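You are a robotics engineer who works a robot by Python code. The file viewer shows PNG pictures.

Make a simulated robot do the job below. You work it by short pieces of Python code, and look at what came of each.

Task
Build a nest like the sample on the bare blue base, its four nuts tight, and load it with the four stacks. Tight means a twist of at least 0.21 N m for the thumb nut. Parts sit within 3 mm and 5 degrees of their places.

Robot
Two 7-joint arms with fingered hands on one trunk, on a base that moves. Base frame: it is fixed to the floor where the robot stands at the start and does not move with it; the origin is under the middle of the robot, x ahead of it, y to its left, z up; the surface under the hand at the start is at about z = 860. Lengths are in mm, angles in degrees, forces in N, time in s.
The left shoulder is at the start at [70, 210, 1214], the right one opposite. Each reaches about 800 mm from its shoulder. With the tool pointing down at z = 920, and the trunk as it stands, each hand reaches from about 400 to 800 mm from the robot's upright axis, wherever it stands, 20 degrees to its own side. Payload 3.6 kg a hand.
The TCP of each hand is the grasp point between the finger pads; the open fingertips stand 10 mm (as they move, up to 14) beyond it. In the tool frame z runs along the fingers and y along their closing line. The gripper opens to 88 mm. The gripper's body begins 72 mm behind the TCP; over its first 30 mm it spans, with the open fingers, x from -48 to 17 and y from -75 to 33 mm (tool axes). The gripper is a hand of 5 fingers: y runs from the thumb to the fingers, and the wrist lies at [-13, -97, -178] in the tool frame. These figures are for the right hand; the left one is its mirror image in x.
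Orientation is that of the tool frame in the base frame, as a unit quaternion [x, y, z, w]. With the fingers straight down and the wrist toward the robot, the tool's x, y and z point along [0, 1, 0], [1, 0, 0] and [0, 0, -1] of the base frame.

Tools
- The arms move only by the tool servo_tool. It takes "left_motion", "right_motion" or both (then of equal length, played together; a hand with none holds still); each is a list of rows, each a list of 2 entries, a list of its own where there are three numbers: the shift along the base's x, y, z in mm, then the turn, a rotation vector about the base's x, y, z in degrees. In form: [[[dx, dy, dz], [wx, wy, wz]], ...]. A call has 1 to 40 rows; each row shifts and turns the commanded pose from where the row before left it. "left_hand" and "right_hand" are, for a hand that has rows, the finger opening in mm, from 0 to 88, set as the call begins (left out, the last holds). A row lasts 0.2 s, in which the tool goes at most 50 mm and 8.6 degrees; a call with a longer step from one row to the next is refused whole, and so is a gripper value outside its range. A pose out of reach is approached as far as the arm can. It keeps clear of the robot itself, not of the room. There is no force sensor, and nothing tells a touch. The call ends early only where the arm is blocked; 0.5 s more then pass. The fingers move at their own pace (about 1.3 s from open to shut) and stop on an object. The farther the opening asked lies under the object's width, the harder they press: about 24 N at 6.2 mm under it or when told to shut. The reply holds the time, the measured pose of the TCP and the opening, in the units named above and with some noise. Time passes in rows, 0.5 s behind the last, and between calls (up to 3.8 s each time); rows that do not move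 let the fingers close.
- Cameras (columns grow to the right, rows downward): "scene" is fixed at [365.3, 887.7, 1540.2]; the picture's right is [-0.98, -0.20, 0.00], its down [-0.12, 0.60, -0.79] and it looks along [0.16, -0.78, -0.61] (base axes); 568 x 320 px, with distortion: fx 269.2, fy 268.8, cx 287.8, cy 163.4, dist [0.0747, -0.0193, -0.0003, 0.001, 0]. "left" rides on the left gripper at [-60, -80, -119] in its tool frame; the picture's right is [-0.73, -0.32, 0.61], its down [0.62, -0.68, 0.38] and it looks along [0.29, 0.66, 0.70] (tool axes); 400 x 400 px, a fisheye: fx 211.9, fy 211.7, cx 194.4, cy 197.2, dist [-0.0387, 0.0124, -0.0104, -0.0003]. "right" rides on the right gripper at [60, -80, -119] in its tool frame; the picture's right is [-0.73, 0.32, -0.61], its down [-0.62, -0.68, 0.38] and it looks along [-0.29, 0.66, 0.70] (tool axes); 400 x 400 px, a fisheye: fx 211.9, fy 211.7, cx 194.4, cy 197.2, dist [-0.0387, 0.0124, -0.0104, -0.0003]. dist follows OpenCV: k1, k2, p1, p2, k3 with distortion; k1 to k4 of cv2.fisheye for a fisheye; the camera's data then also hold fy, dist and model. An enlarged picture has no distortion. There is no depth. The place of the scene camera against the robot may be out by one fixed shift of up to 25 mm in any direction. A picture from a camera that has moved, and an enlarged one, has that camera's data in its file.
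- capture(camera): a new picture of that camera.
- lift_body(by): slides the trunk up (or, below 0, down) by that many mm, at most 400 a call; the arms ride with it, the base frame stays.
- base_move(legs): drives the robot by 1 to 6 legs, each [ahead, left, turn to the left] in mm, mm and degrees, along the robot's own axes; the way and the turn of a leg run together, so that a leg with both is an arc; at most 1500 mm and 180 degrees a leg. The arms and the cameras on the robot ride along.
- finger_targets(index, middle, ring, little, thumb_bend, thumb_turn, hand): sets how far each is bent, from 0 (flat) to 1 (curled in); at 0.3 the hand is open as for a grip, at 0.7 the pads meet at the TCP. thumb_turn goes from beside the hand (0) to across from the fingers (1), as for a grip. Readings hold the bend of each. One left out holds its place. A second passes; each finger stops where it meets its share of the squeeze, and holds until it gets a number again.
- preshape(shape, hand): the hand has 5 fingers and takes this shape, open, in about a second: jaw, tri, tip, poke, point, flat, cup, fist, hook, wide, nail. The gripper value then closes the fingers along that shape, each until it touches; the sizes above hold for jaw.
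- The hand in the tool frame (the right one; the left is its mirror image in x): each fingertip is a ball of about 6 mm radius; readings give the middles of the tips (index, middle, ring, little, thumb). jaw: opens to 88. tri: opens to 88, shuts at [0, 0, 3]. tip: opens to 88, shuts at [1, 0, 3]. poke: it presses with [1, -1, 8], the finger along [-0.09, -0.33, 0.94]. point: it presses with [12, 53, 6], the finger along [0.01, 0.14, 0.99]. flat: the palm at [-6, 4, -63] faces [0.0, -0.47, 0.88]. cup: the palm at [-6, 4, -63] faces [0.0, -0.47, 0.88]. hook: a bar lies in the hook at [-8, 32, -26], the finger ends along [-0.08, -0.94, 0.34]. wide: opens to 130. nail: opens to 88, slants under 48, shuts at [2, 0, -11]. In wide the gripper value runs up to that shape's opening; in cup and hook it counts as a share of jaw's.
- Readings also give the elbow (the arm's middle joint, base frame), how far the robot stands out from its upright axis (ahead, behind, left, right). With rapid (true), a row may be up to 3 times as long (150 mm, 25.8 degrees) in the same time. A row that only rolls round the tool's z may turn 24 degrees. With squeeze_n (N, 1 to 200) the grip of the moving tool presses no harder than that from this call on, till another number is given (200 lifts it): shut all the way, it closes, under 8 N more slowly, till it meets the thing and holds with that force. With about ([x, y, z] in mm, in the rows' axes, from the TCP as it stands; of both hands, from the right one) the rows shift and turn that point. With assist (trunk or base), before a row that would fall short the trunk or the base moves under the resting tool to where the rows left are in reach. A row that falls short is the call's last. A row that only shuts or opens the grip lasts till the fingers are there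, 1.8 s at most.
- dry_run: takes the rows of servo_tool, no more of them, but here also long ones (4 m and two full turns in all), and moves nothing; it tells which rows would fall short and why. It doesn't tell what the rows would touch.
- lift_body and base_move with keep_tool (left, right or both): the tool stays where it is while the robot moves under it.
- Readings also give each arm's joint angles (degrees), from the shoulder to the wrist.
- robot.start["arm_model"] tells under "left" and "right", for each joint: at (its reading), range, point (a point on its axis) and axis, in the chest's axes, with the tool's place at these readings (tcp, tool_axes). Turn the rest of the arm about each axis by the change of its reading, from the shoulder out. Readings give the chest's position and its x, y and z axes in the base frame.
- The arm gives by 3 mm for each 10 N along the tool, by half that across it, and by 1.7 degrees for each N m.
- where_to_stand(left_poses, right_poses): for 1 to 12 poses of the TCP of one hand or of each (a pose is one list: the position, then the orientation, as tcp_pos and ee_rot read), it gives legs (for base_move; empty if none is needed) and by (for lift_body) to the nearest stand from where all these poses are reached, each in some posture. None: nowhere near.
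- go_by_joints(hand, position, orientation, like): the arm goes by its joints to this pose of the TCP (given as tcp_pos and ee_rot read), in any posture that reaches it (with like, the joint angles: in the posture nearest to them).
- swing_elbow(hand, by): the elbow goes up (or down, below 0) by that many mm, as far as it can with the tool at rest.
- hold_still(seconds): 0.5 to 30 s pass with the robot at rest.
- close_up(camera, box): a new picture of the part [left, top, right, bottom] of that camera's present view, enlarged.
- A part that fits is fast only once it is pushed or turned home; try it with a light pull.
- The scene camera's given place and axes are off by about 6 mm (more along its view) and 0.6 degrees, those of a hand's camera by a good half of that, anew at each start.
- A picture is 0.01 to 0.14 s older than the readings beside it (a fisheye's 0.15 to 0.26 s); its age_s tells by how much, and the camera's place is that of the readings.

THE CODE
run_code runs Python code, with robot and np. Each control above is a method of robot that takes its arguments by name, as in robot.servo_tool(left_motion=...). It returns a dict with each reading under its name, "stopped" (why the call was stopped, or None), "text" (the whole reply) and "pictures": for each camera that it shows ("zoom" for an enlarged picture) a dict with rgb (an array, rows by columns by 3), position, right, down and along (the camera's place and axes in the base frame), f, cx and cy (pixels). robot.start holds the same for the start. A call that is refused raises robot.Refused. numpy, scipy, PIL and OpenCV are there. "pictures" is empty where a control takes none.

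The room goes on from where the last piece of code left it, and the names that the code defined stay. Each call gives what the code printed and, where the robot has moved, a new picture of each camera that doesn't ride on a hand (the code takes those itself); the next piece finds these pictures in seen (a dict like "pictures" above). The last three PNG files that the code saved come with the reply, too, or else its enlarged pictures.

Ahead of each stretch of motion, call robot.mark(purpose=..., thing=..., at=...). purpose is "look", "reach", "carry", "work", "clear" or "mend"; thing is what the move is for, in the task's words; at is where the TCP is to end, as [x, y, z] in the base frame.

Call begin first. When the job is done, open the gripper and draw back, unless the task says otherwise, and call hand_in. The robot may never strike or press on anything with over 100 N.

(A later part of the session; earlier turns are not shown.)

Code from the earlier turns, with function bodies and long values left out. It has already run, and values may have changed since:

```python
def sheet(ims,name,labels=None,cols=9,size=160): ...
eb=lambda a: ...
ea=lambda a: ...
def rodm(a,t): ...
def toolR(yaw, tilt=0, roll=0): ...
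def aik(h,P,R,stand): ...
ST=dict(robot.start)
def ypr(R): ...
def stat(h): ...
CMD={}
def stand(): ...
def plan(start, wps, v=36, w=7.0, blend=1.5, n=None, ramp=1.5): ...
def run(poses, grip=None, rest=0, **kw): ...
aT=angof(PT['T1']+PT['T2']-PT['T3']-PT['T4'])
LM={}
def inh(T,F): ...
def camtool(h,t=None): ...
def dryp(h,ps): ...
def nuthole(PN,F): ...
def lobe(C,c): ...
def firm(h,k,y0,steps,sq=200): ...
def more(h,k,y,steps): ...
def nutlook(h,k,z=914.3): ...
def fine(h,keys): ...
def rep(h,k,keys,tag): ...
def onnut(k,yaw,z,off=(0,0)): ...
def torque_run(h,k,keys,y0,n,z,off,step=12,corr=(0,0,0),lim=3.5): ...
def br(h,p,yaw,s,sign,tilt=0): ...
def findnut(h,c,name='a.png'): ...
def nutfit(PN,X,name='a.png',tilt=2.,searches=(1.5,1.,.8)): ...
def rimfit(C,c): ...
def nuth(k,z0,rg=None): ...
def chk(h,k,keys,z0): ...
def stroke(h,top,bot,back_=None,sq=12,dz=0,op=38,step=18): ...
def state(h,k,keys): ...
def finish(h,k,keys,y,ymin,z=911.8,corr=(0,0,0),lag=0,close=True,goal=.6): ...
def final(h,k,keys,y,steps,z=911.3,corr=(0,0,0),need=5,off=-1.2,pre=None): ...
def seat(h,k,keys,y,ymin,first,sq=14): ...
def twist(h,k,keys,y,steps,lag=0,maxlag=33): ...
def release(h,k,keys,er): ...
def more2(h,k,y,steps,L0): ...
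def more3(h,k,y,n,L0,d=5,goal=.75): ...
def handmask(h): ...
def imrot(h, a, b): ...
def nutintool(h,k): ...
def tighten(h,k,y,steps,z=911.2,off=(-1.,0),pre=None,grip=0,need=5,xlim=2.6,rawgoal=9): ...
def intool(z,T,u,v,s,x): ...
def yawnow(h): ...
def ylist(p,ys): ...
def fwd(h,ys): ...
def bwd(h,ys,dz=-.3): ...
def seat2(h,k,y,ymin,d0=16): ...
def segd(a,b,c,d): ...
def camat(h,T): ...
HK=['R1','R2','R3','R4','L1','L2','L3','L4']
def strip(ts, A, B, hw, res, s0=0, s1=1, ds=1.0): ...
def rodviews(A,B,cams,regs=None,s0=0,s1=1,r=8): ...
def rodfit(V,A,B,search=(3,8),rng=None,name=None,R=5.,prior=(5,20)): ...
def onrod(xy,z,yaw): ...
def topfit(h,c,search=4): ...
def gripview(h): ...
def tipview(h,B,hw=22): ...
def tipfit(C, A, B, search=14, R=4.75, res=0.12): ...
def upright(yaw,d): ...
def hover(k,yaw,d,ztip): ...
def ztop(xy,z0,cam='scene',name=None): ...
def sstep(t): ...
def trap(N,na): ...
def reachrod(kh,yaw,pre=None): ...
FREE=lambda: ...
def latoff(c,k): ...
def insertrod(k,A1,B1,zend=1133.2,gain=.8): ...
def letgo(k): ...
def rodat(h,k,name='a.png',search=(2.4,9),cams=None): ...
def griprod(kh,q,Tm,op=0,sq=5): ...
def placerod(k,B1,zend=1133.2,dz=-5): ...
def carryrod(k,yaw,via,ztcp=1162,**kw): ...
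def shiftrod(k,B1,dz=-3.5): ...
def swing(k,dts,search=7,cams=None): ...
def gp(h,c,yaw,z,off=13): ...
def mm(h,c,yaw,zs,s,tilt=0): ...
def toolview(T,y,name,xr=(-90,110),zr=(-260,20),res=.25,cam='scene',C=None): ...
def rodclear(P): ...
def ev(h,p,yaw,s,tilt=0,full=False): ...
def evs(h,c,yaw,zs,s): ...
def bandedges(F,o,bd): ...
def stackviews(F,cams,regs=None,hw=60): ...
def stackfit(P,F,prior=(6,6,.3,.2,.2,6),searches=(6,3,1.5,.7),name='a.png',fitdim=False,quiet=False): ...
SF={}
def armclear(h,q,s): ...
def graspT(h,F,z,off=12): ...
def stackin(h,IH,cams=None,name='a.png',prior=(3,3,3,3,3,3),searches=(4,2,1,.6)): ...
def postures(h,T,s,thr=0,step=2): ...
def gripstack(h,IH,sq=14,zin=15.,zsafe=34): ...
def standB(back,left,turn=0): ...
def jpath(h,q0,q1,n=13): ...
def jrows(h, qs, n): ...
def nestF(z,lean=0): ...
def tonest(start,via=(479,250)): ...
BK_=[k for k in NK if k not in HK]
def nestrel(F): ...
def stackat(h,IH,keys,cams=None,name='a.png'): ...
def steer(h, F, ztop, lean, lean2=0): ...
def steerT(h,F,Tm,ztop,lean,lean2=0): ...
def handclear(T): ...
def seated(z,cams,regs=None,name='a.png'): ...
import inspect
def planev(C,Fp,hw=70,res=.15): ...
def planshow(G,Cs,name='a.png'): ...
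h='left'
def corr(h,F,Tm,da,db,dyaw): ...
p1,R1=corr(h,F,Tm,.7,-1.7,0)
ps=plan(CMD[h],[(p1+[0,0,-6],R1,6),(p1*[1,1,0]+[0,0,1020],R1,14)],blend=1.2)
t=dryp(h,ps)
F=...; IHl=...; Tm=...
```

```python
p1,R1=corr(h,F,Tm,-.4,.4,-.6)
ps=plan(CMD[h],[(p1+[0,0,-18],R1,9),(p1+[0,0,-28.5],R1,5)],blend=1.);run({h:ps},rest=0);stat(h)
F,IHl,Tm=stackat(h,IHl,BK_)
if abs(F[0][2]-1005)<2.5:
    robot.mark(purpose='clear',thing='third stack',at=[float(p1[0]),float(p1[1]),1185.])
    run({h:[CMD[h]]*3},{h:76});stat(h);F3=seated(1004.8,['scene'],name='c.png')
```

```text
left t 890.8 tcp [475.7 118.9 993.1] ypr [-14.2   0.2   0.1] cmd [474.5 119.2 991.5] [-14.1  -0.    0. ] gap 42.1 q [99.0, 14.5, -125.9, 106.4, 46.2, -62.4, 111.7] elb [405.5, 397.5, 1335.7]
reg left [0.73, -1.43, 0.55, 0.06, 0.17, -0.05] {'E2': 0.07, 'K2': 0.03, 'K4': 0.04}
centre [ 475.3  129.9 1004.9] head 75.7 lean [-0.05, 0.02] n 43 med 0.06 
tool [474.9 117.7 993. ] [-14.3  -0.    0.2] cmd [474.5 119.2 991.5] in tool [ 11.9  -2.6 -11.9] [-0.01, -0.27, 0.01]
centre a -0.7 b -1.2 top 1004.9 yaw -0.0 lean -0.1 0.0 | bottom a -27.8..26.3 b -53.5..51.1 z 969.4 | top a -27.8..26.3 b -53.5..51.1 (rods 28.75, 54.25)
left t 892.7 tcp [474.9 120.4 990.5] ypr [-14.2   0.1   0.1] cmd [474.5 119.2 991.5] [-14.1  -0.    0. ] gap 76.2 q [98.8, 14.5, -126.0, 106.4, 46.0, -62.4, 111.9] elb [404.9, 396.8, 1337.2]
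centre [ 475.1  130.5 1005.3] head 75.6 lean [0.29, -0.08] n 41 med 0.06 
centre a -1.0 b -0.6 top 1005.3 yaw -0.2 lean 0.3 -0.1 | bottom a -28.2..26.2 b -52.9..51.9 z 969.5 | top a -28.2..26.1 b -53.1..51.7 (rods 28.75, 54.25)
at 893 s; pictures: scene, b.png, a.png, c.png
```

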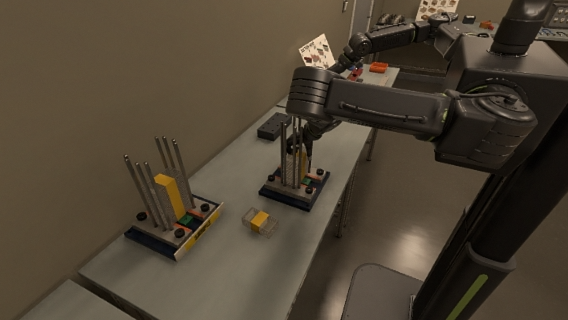

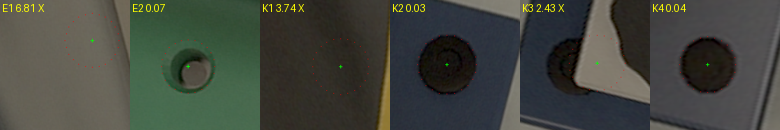

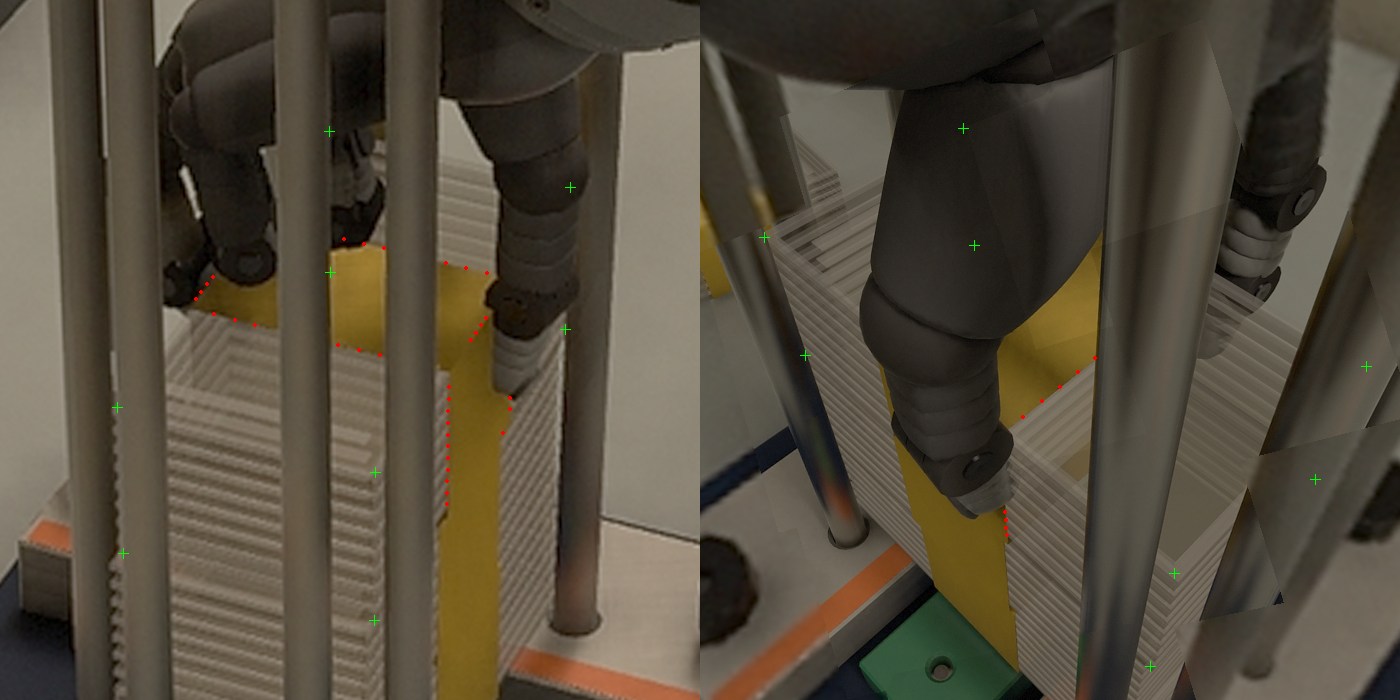

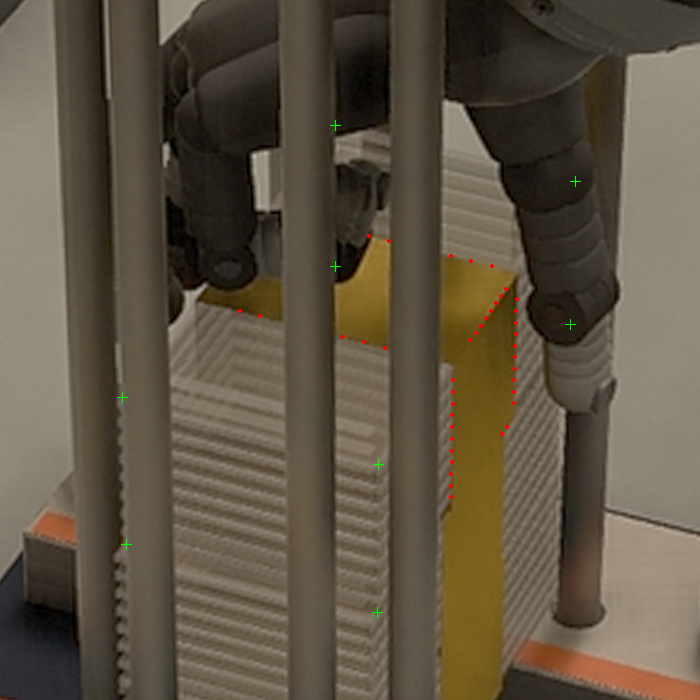

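```python
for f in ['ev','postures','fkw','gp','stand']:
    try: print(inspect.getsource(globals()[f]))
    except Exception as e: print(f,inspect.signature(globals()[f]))
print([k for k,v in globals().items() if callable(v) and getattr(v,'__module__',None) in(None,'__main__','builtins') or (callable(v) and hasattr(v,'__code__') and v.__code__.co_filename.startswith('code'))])
F=SF['S3'];P=stackviews(F,['scene'],hw=70);F3s,_=stackfit(P,F,(4,4,.3,.1,.1,3),name='a.png');print(F[0],F3s[0])
print(robot.start['arm_model']['left'])
```

```text
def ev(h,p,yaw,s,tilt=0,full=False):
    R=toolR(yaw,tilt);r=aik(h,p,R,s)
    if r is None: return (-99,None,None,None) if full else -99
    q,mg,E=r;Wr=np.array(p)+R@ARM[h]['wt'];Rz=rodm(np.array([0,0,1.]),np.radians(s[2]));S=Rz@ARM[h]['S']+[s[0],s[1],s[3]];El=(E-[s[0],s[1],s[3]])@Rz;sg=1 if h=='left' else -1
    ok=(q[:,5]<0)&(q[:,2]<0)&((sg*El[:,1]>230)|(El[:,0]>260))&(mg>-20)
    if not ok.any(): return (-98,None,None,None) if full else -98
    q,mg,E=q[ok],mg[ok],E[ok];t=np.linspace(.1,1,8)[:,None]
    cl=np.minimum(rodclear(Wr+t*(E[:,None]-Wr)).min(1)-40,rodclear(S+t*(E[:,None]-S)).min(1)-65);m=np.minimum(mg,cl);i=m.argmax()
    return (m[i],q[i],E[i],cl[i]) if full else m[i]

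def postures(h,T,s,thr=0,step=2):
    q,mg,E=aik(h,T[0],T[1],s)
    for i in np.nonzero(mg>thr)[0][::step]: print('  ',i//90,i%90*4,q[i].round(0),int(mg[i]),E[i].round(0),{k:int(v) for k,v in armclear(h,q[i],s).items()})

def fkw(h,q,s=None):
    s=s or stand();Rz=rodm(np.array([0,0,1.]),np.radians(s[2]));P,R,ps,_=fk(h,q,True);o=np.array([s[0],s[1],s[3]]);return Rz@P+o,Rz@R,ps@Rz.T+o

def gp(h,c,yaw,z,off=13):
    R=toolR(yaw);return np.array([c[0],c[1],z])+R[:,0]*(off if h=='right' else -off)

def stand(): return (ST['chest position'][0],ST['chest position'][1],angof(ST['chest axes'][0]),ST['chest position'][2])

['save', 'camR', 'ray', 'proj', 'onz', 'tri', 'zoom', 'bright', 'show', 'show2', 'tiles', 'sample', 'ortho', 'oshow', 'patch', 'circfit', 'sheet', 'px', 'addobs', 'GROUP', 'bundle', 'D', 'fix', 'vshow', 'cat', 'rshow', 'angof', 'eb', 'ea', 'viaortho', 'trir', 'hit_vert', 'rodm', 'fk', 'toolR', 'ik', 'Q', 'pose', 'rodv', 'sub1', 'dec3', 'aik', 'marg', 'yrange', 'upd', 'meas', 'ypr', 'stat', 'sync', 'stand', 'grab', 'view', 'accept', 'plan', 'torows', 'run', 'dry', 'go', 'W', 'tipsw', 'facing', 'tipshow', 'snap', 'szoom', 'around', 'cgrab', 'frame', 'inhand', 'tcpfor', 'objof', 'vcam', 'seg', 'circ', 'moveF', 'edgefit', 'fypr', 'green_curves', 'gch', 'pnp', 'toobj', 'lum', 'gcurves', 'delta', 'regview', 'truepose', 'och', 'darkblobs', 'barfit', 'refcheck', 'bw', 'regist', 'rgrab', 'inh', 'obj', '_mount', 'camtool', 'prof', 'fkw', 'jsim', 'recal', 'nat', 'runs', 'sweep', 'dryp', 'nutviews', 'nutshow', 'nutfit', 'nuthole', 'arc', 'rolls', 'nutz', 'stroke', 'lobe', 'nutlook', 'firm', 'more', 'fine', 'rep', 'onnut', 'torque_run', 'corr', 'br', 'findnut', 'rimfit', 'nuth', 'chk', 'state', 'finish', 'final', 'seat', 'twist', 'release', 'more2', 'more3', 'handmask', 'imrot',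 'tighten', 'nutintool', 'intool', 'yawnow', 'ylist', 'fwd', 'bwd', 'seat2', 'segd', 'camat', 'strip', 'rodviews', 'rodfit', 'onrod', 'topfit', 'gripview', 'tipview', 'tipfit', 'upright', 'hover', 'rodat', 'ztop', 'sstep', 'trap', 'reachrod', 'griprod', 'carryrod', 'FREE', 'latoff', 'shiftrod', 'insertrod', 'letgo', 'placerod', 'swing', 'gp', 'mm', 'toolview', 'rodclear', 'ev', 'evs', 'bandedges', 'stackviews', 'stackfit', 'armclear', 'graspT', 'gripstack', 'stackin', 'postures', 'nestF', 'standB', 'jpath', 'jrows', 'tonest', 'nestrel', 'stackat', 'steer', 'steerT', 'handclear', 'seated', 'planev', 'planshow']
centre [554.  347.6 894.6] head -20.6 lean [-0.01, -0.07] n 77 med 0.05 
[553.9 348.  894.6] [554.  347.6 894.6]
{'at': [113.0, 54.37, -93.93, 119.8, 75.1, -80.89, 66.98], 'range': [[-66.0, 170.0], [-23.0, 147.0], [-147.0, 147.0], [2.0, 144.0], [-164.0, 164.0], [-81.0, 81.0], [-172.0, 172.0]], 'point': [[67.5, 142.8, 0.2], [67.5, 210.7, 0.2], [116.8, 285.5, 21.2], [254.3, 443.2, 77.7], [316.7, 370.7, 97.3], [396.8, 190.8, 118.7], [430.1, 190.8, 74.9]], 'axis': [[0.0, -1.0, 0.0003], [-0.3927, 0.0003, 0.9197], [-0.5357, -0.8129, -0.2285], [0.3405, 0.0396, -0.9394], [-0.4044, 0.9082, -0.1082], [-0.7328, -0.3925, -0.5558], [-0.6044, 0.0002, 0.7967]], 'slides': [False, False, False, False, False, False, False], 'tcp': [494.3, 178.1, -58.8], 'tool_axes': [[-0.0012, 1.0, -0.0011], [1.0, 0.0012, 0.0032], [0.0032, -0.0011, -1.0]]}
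at 893 s; pictures: a.png
```

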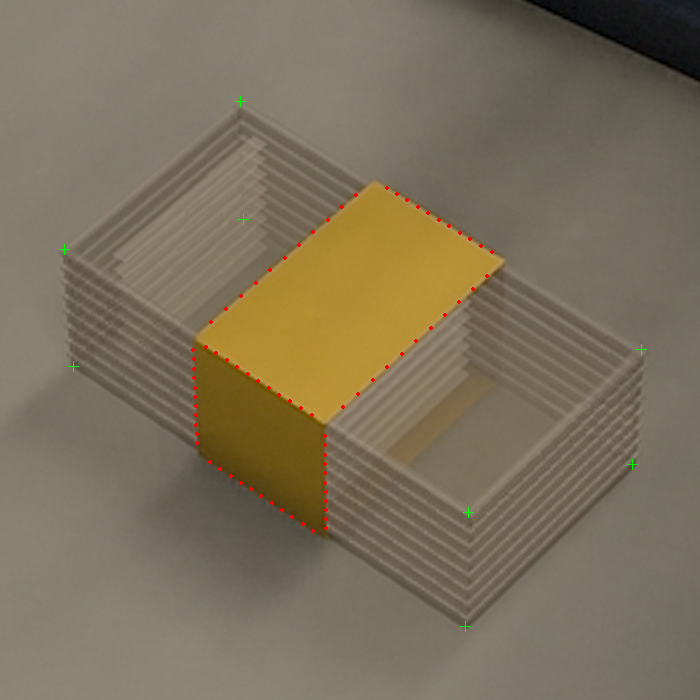

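```python
s=stand();h='left'
G=graspT(h,F3s,926);print(G[0],ypr(G[1]))
for z in(881,926,1050,1200):
    print(z);postures(h,(G[0]*[1,1,0]+[0,0,z],G[1]),s,thr=0,step=4)
```

```text
[542.8 351.8 926. ] [-110.6   -0.     0. ]
881
   2 0 [ 52.  43. -70.  60. -71.  69.  85.] 11 [ 339.  549. 1164.] {'wrist': 158, 'fore': 160, 'upper': 310, 'cam': 236}
   2 16 [ 63.  44. -91.  60. -56.  62.  81.] 19 [ 355.  550. 1195.] {'wrist': 157, 'fore': 160, 'upper': 309, 'cam': 236}
   2 32 [  73.   42. -112.   60.  -39.   56.   75.] 25 [ 370.  541. 1225.] {'wrist': 156, 'fore': 160, 'upper': 302, 'cam': 236}
   2 48 [  82.   38. -132.   60.  -20.   52.   66.] 15 [ 385.  523. 1251.] {'wrist': 154, 'fore': 160, 'upper': 290, 'cam': 235}
   2 136 [ 87.  -1. 146.  60.  79.  74.  25.] 0 [ 401.  351. 1266.] {'wrist': 148, 'fore': 147, 'upper': 144, 'cam': 235}
   2 340 [ 41.  37. -46.  60. -89.  79.  87.] 1 [ 321.  535. 1128.] {'wrist': 158, 'fore': 160, 'upper': 304, 'cam': 236}
   2 356 [ 50.  42. -65.  60. -75.  71.  86.] 9 [ 335.  547. 1157.] {'wrist': 158, 'fore': 160, 'upper': 309, 'cam': 236}
   3 12 [ 60.  44. -86.  60. 120. -64. -98.] 17 [ 351.  550. 1188.] {'wrist': 157, 'fore': 160, 'upper': 309, 'cam': 236}
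   3 28 [  70.   43. -107.   60.  137.  -57. -103.] 23 [ 367.  544. 1218.] {'wrist': 156, 'fore': 160, 'upper': 304, 'cam': 236}
   3 44 [  80.   39. -127.   60.  155.  -53. -112.] 8 [ 381.  528. 1245.] {'wrist': 155, 'fore': 160, 'upper': 294, 'cam': 236}
   3 144 [  84.   -4.  139.   60.  -94.  -78. -155.] 3 [ 396.  338. 1255.] {'wrist': 148, 'fore': 136, 'upper': 129, 'cam': 235}
   3 348 [ 45.  40. -55.  60.  98. -75. -93.] 5 [ 328.  542. 1142.] {'wrist': 158, 'fore': 160, 'upper': 307, 'cam': 236}
926
   2 0 [ 57.  47. -73.  68. -69.  70.  91.] 10 [ 341.  568. 1189.] {'wrist': 159, 'fore': 160, 'upper': 325, 'cam': 236}
   2 16 [ 70.  48. -96.  68. -54.  62.  86.] 18 [ 356.  568. 1226.] {'wrist': 158, 'fore': 160, 'upper': 326, 'cam': 236}
   2 32 [  82.   46. -118.   68.  -37.   56.   79.] 25 [ 371.  556. 1261.] {'wrist': 157, 'fore': 160, 'upper': 321, 'cam': 236}
   2 48 [  91.   40. -138.   68.  -18.   51.   68.] 9 [ 385.  534. 1291.] {'wrist': 155, 'fore': 160, 'upper': 311, 'cam': 235}
   2 136 [ 93.  -4. 143.  68.  80.  77.  24.] 3 [ 400.  336. 1303.] {'wrist': 148, 'fore': 152, 'upper': 156, 'cam': 235}
   2 352 [ 51.  46. -62.  68. -76.  75.  92.] 6 [ 333.  565. 1171.] {'wrist': 160, 'fore': 160, 'upper': 323, 'cam': 236}
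   3 8 [ 63.  48. -84.  68. 118. -66. -91.] 15 [ 348.  569. 1207.] {'wrist': 159, 'fore': 160, 'upper': 326, 'cam': 236}
   3 24 [  76.   47. -107.   68.  134.  -59.  -97.] 22 [ 364.  563. 1244.] {'wrist': 158, 'fore': 160, 'upper': 324, 'cam': 236}
   3 40 [  87.   43. -128.   68.  152.  -53. -106.] 11 [ 378.  546. 1277.] {'wrist': 156, 'fore': 160, 'upper': 317, 'cam': 236}
   3 136 [  93.   -4.  143.   68. -100.  -77. -156.] 3 [ 400.  336. 1303.] {'wrist': 148, 'fore': 152, 'upper': 156, 'cam': 235}
   3 352 [ 51.  46. -62.  68. 104. -75. -88.] 6 [ 333.  565. 1171.] {'wrist': 160, 'fore': 160, 'upper': 323, 'cam': 236}
1050
   0 48 [-65. 138.  30.  81. -14.  56.  75.] 0 [ 368.  549. 1385.] {'wrist': 175, 'fore': 175, 'upper': 352, 'cam': 236}
   2 0 [ 74.  55. -80.  81. -62.  75. 102.] 5 [ 344.  597. 1256.] {'wrist': 171, 'fore': 175, 'upper': 350, 'cam': 236}
   2 16 [  91.   54. -107.   81.  -48.   67.   95.] 14 [ 352.  593. 1303.] {'wrist': 172, 'fore': 175, 'upper': 355, 'cam': 236}
   2 32 [ 106.   50. -130.   81.  -32.   60.   86.] 16 [ 360.  577. 1347.] {'wrist': 174, 'fore': 175, 'upper': 356, 'cam': 236}
   2 128 [113.  -6. 145.  81.  69.  81.  27.] 0 [ 382.  330. 1405.] {'wrist': 166, 'fore': 175, 'upper': 237, 'cam': 236}
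   3 4 [ 78.  55. -87.  81. 121. -73. -80.] 7 [ 346.  597. 1268.] {'wrist': 171, 'fore': 175, 'upper': 352, 'cam': 236}
   3 20 [  95.   54. -113.   81.  136.  -65.  -87.] 16 [ 354.  590. 1314.] {'wrist': 172, 'fore': 175, 'upper': 356, 'cam': 236}
   3 36 [ 108.   48. -136.   81.  152.  -59.  -96.] 11 [ 362.  571. 1357.] {'wrist': 174, 'fore': 175, 'upper': 355, 'cam': 236}
   3 352 [ 65.  54. -67.  81. 111. -80. -76.] 0 [ 341.  594. 1233.] {'wrist': 170, 'fore': 175, 'upper': 346, 'cam': 236}
1200
   0 16 [-65. 126.  65.  81. -39.  78. 102.] 0 [ 341.  594. 1381.] {'wrist': 256, 'fore': 263, 'upper': 371, 'cam': 287}
   0 32 [-52. 132.  43.  81. -25.  73.  93.] 8 [ 335.  576. 1425.] {'wrist': 257, 'fore': 263, 'upper': 375, 'cam': 287}
   0 48 [-45. 141.  25.  81.  -9.  69.  82.] 6 [ 331.  548. 1463.] {'wrist': 258, 'fore': 263, 'upper': 375, 'cam': 287}
   1 20 [-62. 128.  59.  81. 144. -77. -80.] 4 [ 339.  591. 1393.] {'wrist': 256, 'fore': 263, 'upper': 373, 'cam': 287}
   1 36 [-50. 134.  38.  81. 159. -71. -89.] 4 [ 334.  570. 1436.] {'wrist': 257, 'fore': 263, 'upper': 375, 'cam': 287}
   2 20 [ 118.   52. -121.   81.  -36.   77.  100.] 4 [ 339.  591. 1393.] {'wrist': 256, 'fore': 263, 'upper': 373, 'cam': 287}
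   2 36 [ 130.   46. -142.   81.  -21.   71.   91.] 4 [ 334.  570. 1436.] {'wrist': 257, 'fore': 263, 'upper': 375, 'cam': 287}
   3 20 [ 118.   52. -121.   81.  144.  -77.  -80.] 4 [ 339.  591. 1393.] {'wrist': 256, 'fore': 263, 'upper': 373, 'cam': 287}
   3 36 [ 130.   46. -142.   81.  159.  -71.  -89.] 4 [ 334.  570. 1436.] {'wrist': 257, 'fore': 263, 'upper': 375, 'cam': 287}
at 893 s; pictures: none, as the robot has not moved
```

```python
def track(h,ps,q0,s):
    out=[];q=np.array(q0,float)
    for p,R in ps:
        r=aik(h,p,R,s)
        if r is None: out.append(None);continue
        Q_,mg,E=r;d=(((Q_-q)*[1,1,1,1,.5,.7,.5])**2).sum(1)+np.where(mg<8,(8-mg)**2*30,0);i=d.argmin();q=Q_[i];out.append((q,mg[i],E[i]))
    return out
p0,R0=CMD[h]
psL=plan(CMD[h],[(p0+[0,0,20],R0,10),(p0*[1,1,0]+[0,0,1186],R0,22),(np.array([525,275,1190.]),toolR(-76),28),(np.array([G[0][0],G[0][1],1040.]),toolR(-106),30),(G[0],G[1],24)],blend=1.3)
print(len(psL),dryp(h,psL))
for (p,R),o in zip(psL,track(h,psL,ST['left_joint angles'],s)): print(p.round(0),round(ypr(R)[0]),o[0].round(0),int(o[1]),{k:int(v) for k,v in armclear(h,o[0],s).items()})
```

```text
31 every row is in reach
[475. 119. 995.] -14 [  99.   14. -126.  106.   47.  -62.  112.] 18 {'wrist': 31, 'fore': 34, 'upper': 220, 'cam': 28}
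[ 475.  119. 1005.] -14 [ 101.   15. -126.  107.   48.  -62.  111.] 18 {'wrist': 35, 'fore': 39, 'upper': 226, 'cam': 28}
[ 475.  119. 1019.] -14 [ 103.   15. -126.  108.   50.  -62.  111.] 18 {'wrist': 44, 'fore': 46, 'upper': 236, 'cam': 28}
[ 475.  119. 1040.] -14 [ 106.   15. -125.  110.   53.  -62.  110.] 18 {'wrist': 59, 'fore': 58, 'upper': 250, 'cam': 29}
[ 475.  119. 1061.] -14 [ 109.   16. -124.  111.   57.  -62.  108.] 18 {'wrist': 75, 'fore': 74, 'upper': 266, 'cam': 38}
[ 475.  119. 1083.] -14 [ 113.   16. -124.  111.   60.  -62.  107.] 19 {'wrist': 91, 'fore': 91, 'upper': 281, 'cam': 52}
[ 475.  119. 1105.] -14 [ 116.   17. -123.  112.   64.  -62.  105.] 19 {'wrist': 108, 'fore': 109, 'upper': 295, 'cam': 69}
[ 475.  119. 1126.] -14 [ 119.   17. -122.  112.   68.  -62.  103.] 19 {'wrist': 127, 'fore': 128, 'upper': 307, 'cam': 88}
[ 475.  119. 1148.] -14 [ 122.   17. -121.  112.   71.  -62.  100.] 19 {'wrist': 146, 'fore': 148, 'upper': 319, 'cam': 107}
[ 475.  119. 1170.] -14 [ 125.   18. -121.  112.   75.  -62.   98.] 19 {'wrist': 165, 'fore': 168, 'upper': 329, 'cam': 127}
[ 476.  125. 1184.] -16 [ 127.   20. -121.  112.   77.  -60.   93.] 20 {'wrist': 177, 'fore': 180, 'upper': 339, 'cam': 141}
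[ 481.  141. 1187.] -23 [ 128.   24. -123.  114.   77.  -55.   86.] 24 {'wrist': 175, 'fore': 178, 'upper': 349, 'cam': 144}
[ 487.  158. 1187.] -29 [ 129.   29. -125.  115.   78.  -49.   76.] 22 {'wrist': 175, 'fore': 178, 'upper': 357, 'cam': 150}
[ 493.  175. 1187.] -36 [ 130.   33. -127.  116.   80.  -44.   65.] 19 {'wrist': 178, 'fore': 181, 'upper': 364, 'cam': 149}
[ 498.  193. 1188.] -43 [ 132.   37. -130.  115.   86.  -39.   51.] 17 {'wrist': 184, 'fore': 187, 'upper': 370, 'cam': 147}
[ 504.  210. 1188.] -50 [ 132.   40. -132.  114.   94.  -35.   34.] 15 {'wrist': 193, 'fore': 195, 'upper': 374, 'cam': 151}
[ 510.  227. 1189.] -57 [ 133.   43. -134.  112.  105.  -34.   15.] 13 {'wrist': 203, 'fore': 205, 'upper': 376, 'cam': 159}
[ 515.  244. 1189.] -64 [ 130.   48. -130.  109.  113.  -37.   -2.] 16 {'wrist': 215, 'fore': 216, 'upper': 377, 'cam': 171}
[ 521.  262. 1190.] -71 [ 129.   49. -131.  106.  124.  -40.  -19.] 15 {'wrist': 228, 'fore': 230, 'upper': 378, 'cam': 185}
[ 526.  278. 1182.] -77 [ 128.   51. -131.  103.  131.  -43.  -34.] 15 {'wrist': 235, 'fore': 236, 'upper': 378, 'cam': 193}
[ 529.  292. 1158.] -82 [ 124.   52. -131.  100.  134.  -45.  -45.] 16 {'wrist': 229, 'fore': 231, 'upper': 376, 'cam': 192}
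[ 532.  305. 1132.] -88 [ 119.   53. -130.   97.  136.  -47.  -55.] 17 {'wrist': 224, 'fore': 226, 'upper': 374, 'cam': 193}
[ 535.  318. 1105.] -93 [ 113.   54. -128.   94.  138.  -50.  -64.] 19 {'wrist': 218, 'fore': 222, 'upper': 370, 'cam': 200}
[ 538.  332. 1079.] -98 [ 111.   53. -131.   90.  143.  -51.  -76.] 16 {'wrist': 201, 'fore': 203, 'upper': 366, 'cam': 210}
[ 541.  345. 1053.] -103 [ 108.   51. -133.   85.  148.  -53.  -87.] 14 {'wrist': 187, 'fore': 186, 'upper': 361, 'cam': 224}
[ 543.  352. 1028.] -106 [ 106.   49. -135.   81.  152.  -54.  -94.] 11 {'wrist': 175, 'fore': 175, 'upper': 354, 'cam': 232}
[ 543.  352. 1005.] -107 [ 103.   46. -138.   79.  155.  -52.  -99.] 8 {'wrist': 167, 'fore': 168, 'upper': 346, 'cam': 233}
[543. 352. 981.] -108 [  99.   46. -135.   76.  154.  -52. -101.] 9 {'wrist': 161, 'fore': 164, 'upper': 338, 'cam': 234}
[543. 352. 958.] -109 [  94.   45. -132.   73.  154.  -52. -103.] 10 {'wrist': 158, 'fore': 162, 'upper': 330, 'cam': 235}
[543. 352. 935.] -110 [  89.   44. -130.   70.  153.  -53. -105.] 11 {'wrist': 157, 'fore': 160, 'upper': 321, 'cam': 235}
[543. 352. 926.] -111 [  87.   43. -128.   68.  152.  -53. -106.] 11 {'wrist': 156, 'fore': 160, 'upper': 317, 'cam': 236}
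at 893 s; pictures: scene
```

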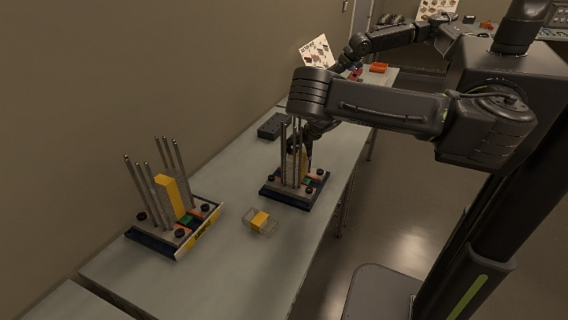

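```python
robot.mark(purpose='reach',thing='fourth stack',at=[float(G[0][0]),float(G[0][1]),881.])
run({h:psL},rest=0);stat(h)
Tm=camtool(h);P=stackviews(F3s,['left'],hw=70);F3h,_=stackfit(P,F3s,(4,4,3,.1,.1,3),name='a.png');IH3=inh(Tm,F3h);print(IH3[0],np.degrees(np.arctan2(-(IH3[1][1,0]),IH3[1][0,0])))
sheet([ztop(LM[k][0],1147) for k in HK],'b.png',HK,cols=8)
```

```text
left t 899.4 tcp [543.4 352.6 922.1] ypr [-110.4   -0.     0. ] cmd [542.8 351.8 926. ] [-110.6   -0.     0. ] gap 76.2 q [75.1, 48.3, -104.5, 69.5, 131.8, -58.9, -95.8] elb [359.3, 570.8, 1236.4]
centre [553.  346.9 893.8] head -20.4 lean [-0.01, -0.08] n 50 med 0.05 
[12.9 -1.  29.2] 0.019308050648225952
at 899 s; pictures: scene, a.png, b.png
```

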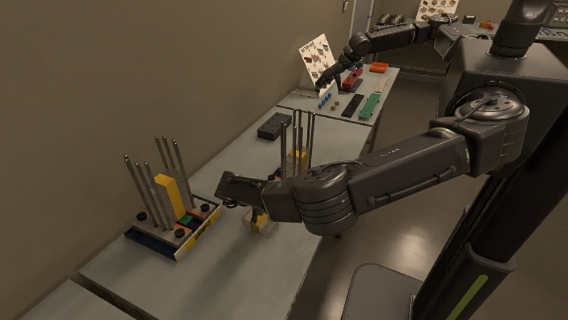

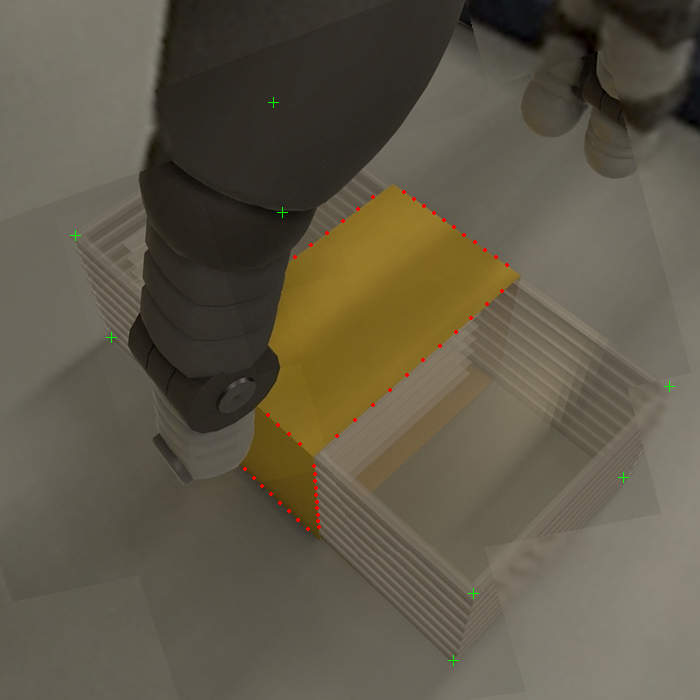

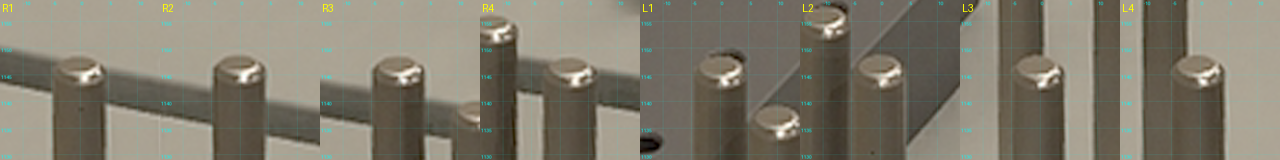

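```python
gripstack(h,IH3,sq=13);stat(h)
IHl,Fl=stackin(h,(np.array([12.,0,-15.]),np.diag([1,-1,-1.])),cams=['left'])
p0,R0=CMD[h];Rt=toolR(-14.1);pt=np.array([474.6,119.6,1180.])
ps=plan(CMD[h],[(p0+[0,0,30],R0,12),(np.array([p0[0],p0[1],1040.]),toolR(-106),30),(np.array([530,290,1200.]),toolR(-78),30),(np.array([pt[0],pt[1],1203.]),Rt,26),(pt,Rt,10)],blend=1.4)
print(len(ps),dryp(h,ps))
for (p,R),o in zip(ps,track(h,ps,ST['left_joint angles'],s)): print(p.round(0),round(ypr(R)[0]),o[0].round(0),int(o[1]))
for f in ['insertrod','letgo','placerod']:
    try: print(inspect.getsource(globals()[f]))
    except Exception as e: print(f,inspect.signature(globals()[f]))
```

```text
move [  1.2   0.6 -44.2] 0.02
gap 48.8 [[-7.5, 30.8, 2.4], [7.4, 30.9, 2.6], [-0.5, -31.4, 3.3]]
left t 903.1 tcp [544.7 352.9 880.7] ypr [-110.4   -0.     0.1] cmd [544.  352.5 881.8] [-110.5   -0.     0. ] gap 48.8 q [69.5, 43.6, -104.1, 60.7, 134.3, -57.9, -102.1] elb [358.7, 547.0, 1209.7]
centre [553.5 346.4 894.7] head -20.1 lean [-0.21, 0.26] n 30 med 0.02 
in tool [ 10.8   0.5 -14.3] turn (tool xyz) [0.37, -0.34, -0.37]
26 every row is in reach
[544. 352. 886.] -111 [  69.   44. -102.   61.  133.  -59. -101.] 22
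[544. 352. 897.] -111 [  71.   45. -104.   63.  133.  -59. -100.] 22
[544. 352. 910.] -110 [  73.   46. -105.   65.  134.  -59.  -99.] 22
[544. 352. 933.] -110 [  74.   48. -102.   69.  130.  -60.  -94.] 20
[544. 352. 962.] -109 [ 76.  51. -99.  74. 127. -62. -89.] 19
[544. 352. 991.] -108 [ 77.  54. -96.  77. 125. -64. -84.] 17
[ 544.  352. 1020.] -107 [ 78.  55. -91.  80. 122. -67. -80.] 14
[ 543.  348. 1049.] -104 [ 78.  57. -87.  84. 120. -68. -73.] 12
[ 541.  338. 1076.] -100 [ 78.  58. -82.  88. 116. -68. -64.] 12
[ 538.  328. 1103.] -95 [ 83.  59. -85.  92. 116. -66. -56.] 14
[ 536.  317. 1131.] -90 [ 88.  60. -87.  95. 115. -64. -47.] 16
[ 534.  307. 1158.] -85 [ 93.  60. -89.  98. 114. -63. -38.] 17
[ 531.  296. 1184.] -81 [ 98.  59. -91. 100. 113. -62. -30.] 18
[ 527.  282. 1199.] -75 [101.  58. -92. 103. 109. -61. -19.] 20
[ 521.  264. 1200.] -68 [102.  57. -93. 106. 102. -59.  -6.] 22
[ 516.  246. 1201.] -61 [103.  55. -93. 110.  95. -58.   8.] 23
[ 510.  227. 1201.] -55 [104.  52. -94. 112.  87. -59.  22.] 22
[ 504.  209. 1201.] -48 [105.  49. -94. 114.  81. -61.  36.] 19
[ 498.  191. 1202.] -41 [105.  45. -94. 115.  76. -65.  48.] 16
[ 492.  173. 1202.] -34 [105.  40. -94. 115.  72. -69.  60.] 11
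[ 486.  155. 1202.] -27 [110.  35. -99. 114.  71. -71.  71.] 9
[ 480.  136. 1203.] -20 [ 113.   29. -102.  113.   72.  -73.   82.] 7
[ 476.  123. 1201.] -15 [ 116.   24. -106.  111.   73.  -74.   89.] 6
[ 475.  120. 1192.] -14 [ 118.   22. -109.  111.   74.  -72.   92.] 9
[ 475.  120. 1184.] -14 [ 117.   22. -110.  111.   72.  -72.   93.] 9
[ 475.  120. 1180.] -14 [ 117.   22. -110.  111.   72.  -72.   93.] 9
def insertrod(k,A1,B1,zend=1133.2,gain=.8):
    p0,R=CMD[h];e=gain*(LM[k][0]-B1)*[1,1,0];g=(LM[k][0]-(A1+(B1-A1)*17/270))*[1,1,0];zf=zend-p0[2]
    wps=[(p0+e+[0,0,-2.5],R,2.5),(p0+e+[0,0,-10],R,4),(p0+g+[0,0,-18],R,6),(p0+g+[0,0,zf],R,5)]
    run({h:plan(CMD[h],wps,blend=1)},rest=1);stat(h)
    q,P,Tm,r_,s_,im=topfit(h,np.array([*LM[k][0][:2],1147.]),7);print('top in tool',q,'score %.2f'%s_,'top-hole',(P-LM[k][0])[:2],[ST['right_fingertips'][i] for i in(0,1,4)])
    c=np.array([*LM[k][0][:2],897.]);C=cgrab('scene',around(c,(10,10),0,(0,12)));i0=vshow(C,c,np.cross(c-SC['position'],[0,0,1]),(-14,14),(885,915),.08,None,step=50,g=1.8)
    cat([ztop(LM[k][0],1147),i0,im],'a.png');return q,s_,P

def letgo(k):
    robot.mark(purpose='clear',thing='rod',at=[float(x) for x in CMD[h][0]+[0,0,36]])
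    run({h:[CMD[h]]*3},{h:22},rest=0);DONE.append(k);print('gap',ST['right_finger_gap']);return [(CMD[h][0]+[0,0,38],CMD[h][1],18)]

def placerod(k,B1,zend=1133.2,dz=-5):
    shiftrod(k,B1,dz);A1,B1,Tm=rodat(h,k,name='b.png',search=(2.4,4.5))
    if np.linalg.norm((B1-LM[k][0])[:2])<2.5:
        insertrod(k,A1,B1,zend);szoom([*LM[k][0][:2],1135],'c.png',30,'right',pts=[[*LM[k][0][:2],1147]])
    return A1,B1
at 903 s; pictures: scene, a.png
```

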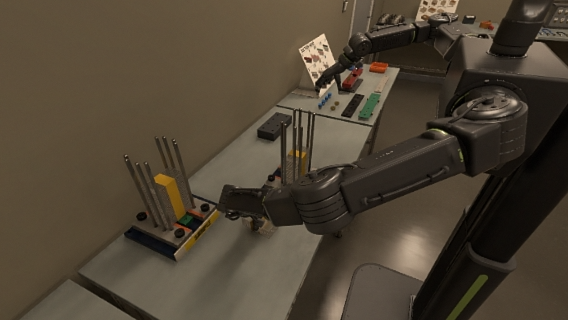

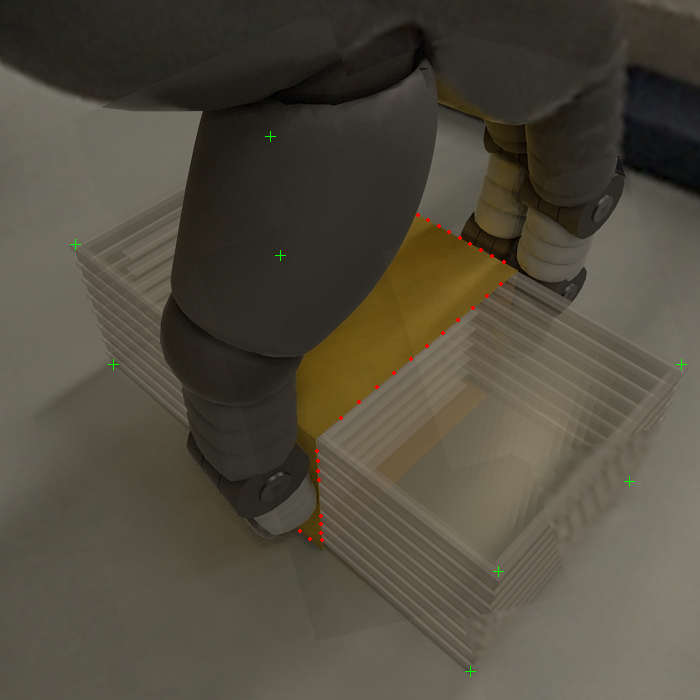

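```python
robot.mark(purpose='carry',thing='fourth stack into the nest',at=[474.6,119.6,1027.])
run({h:ps},rest=1);stat(h)
F,IHl,Tm=stackat(h,(np.array([12.,0,-12.5]),IHl[1]),['tR2','tL4']+BK_)
print(handclear(Tm));print([ST[h+'_fingertips'][i] for i in(0,1,4)])
```

```text
left t 909.2 tcp [ 475.2  118.7 1179.2] ypr [-14.4  -0.    0.3] cmd [ 474.6  119.6 1180. ] [-14.1  -0.    0. ] gap 48.3 q [124.0, 19.4, -117.0, 111.4, 76.0, -65.0, 95.1] elb [365.8, 432.2, 1460.4]
reg left [-2.3, -0.59, 0.55, 0.04, -0.1, 0.05] {'tR2': 0.09, 'tL4': 0.07, 'E2': 0.26, 'K2': 0.06, 'K3': 0.12, 'K4': 0.04}
centre [ 477.7  129.1 1192.6] head 75.8 lean [-2.22, -0.29] n 66 med 0.05 
tool [ 474.   118.  1178.9] [-14.3   0.1   0.3] cmd [ 474.6  119.6 1180. ] in tool [ 11.7   0.9 -13.7] [-0.21, -2.55, -0.13]
centre a 1.9 b -2.1 top 1192.6 yaw 0.1 lean -2.2 -0.3 | bottom a -25.1..29.1 b -55.1..49.5 z 1155.0 | top a -25.2..28.9 b -53.8..50.8 (rods 28.75, 54.25)
{'flange': 9.8, 'hand': 8.8, 'bracket': 12.1}
[[-6.2, 31.6, 2.9], [8.3, 31.1, 3.6], [-0.5, -31.4, 3.3]]
at 909 s; pictures: scene, b.png, a.png
```

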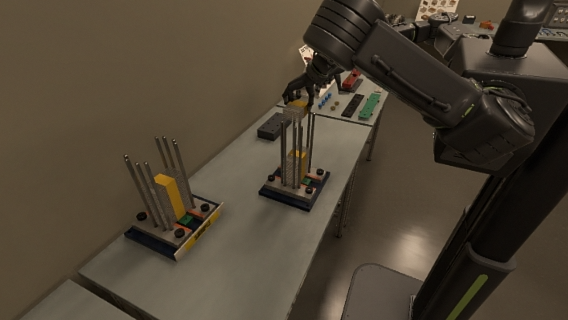

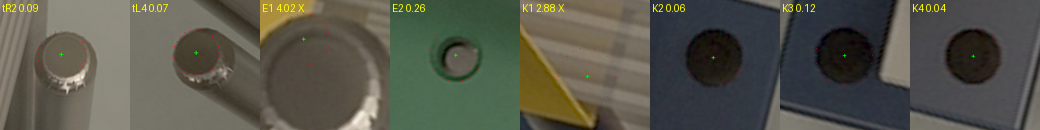

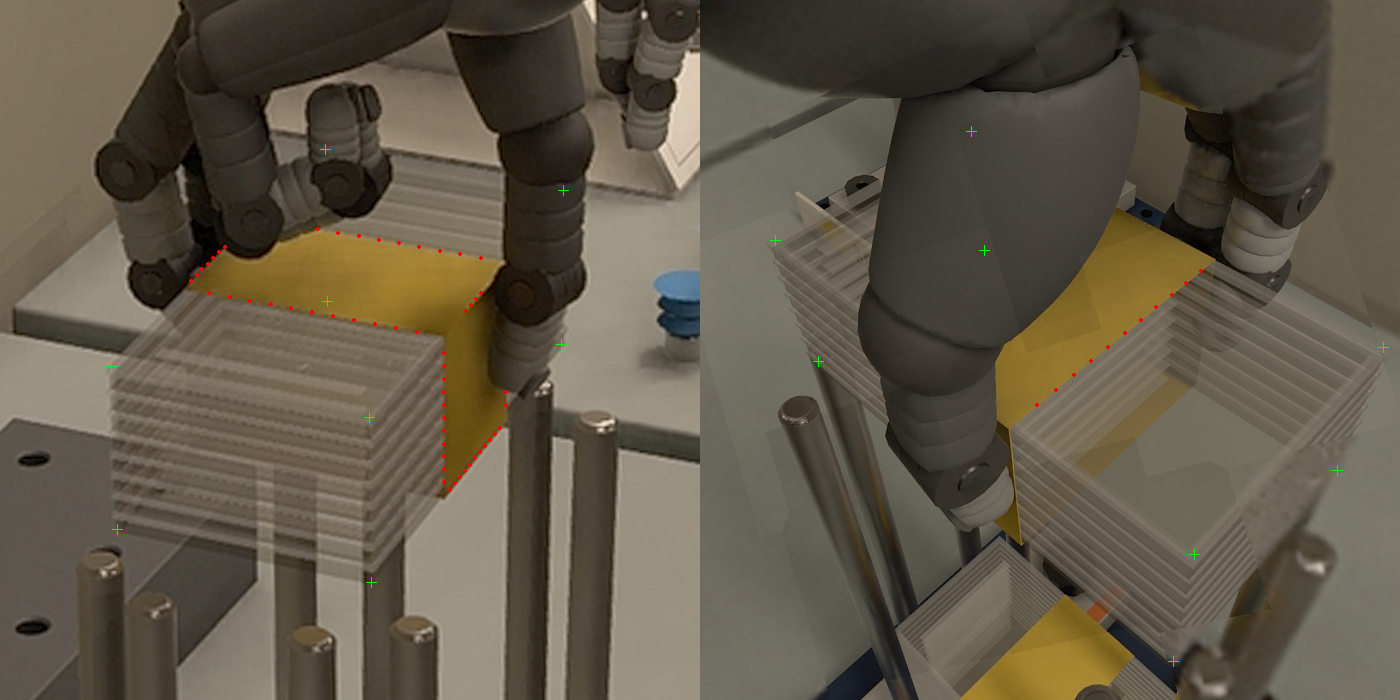

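```python
p0,R0=CMD[h];p1=np.array([473.1,121.4,p0[2]]);R1=toolR(-14.1)
ps=plan(CMD[h],[(p1+[0,0,-3],R1,3),(p1+[0,0,-28],R1,8)],blend=.6);print(len(ps),[np.round(p[0],1).tolist() for p in ps])
run({h:ps},rest=1);stat(h)
F,IHl,Tm=stackat(h,IHl,['tR2','tL4']+BK_)
print(handclear(Tm));print([ST[h+'_fingertips'][i] for i in(0,1,4)])
```

```text
5 [[473.8, 120.6, 1178.3], [473.1, 121.4, 1173.6], [473.1, 121.4, 1165.6], [473.1, 121.4, 1157.6], [473.1, 121.4, 1152.0]]
left t 910.6 tcp [ 474.4  121.6 1152.3] ypr [-14.4  -0.    0.3] cmd [ 473.1  121.4 1152. ] [-14.1  -0.    0. ] gap 48.3 q [122.1, 18.8, -119.6, 112.9, 71.8, -63.4, 99.0] elb [370.2, 428.6, 1450.2]
reg left [-0.56, -2.46, 1.76, 0.08, -0.03, -0.06] {'tR2': 0.08, 'tL4': 0.05, 'E2': 0.26, 'K2': 0.03, 'K3': 0.13, 'K4': 0.09}
centre [ 475.9  131.9 1165. ] head 76.1 lean [-2.31, -0.43] n 73 med 0.05 
tool [ 472.7  120.  1152.7] [-14.3   0.    0.4] cmd [ 473.1  121.4 1152. ] in tool [ 12.4   0.2 -12.3] [-0.4, -2.72, -0.4]
centre a -0.5 b 0.2 top 1165.0 yaw 0.3 lean -2.3 -0.4 | bottom a -27.6..27.0 b -53.0..51.9 z 1127.2 | top a -27.9..26.7 b -51.6..53.3 (rods 28.75, 54.25)
{'flange': 9.9, 'hand': 7.2, 'bracket': 14.3}
[[-6.2, 31.6, 2.9], [8.3, 31.1, 3.6], [-0.5, -31.4, 3.3]]
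at 911 s; pictures: scene, b.png, a.png
```

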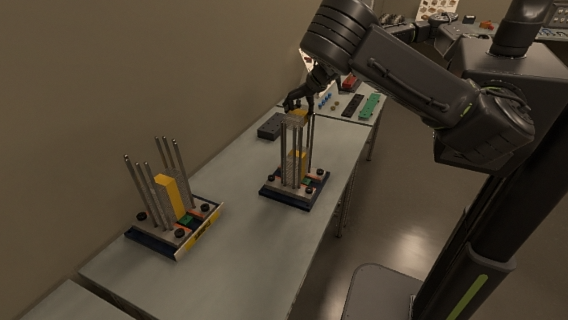

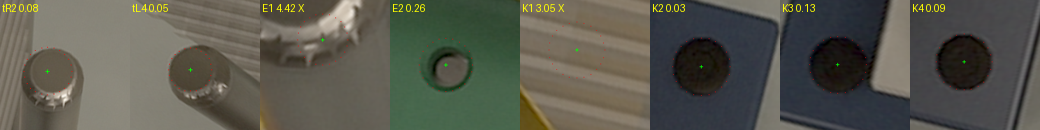

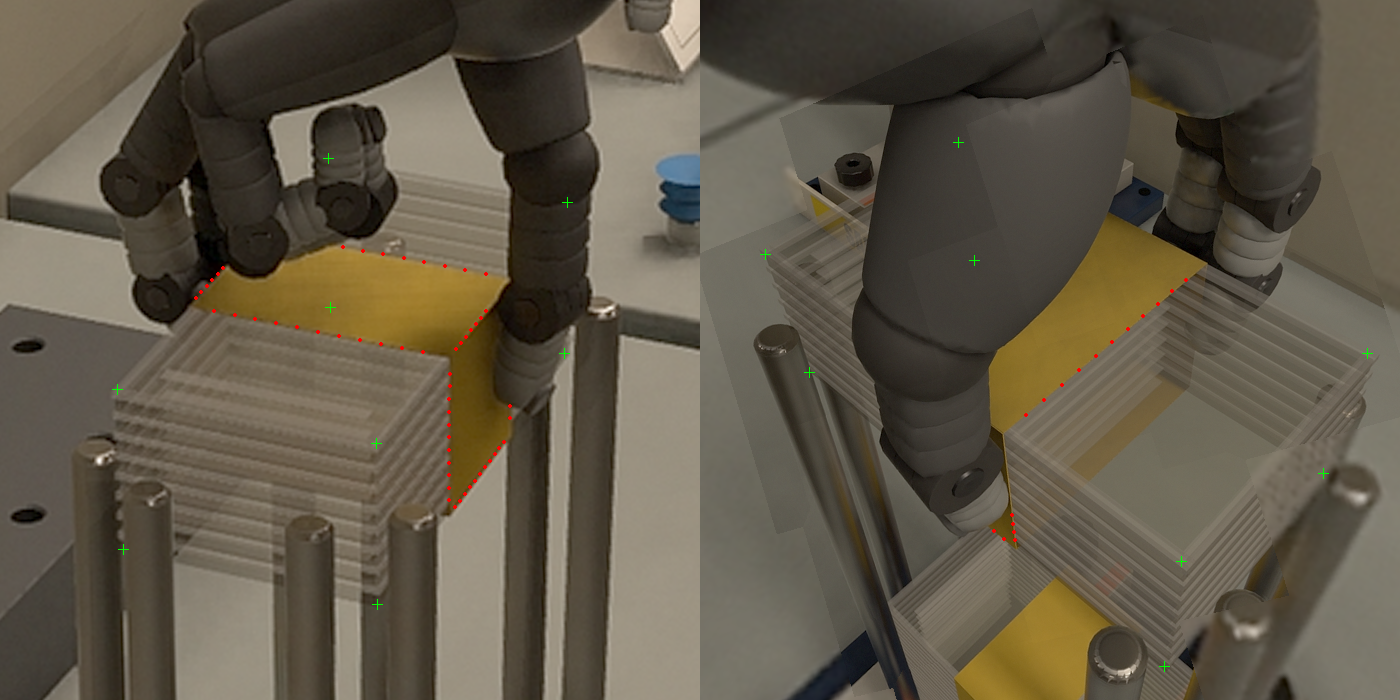

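```python
p1,R1=corr(h,F,Tm,.3,-.2,-.2)
ps=plan(CMD[h],[(p1+[0,0,-8],R1,8),(p1*[1,1,0]+[0,0,1040],R1,14),(p1*[1,1,0]+[0,0,1027.5],R1,5)],blend=1.2);t=dryp(h,ps);print(len(ps),t)
if 'every' in t:
    run({h:ps},rest=0);stat(h)
    F,IHl,Tm=stackat(h,IHl,BK_);print(handclear(Tm))
```

```text
13 every row is in reach
left t 913.6 tcp [ 473.6  122.5 1026.8] ypr [-14.4  -0.    0.3] cmd [ 473.3  121.1 1027.5] [-14.3  -0.    0. ] gap 49.2 q [106.6, 14.4, -127.1, 109.9, 52.2, -61.0, 111.7] elb [399.2, 397.0, 1371.5]
reg left [1.1, -0.85, 0.94, -0.12, 0.25, -0.02] {'E2': 0.24, 'K2': 0.04, 'K3': 0.02, 'K4': 0.07}
centre [ 477.3  133.3 1040.4] head 78.7 lean [4.54, -0.48] n 32 med 0.08 
tool [ 473.7  121.6 1027.4] [-14.3  -0.    0.2] cmd [ 473.3  121.1 1027.5] in tool [ 12.4   0.6 -13. ] [-0.41, 4.39, -2.97]
centre a 0.5 b 4.1 top 1040.4 yaw 2.9 lean 4.5 -0.5 | bottom a -29.1..30.2 b -48.0..58.9 z 1000.7 | top a -29.2..30.0 b -50.7..56.1 (rods 28.75, 54.25)
{'flange': 7.6, 'hand': 5.6, 'bracket': 15.0}
at 914 s; pictures: scene, b.png, a.png
```

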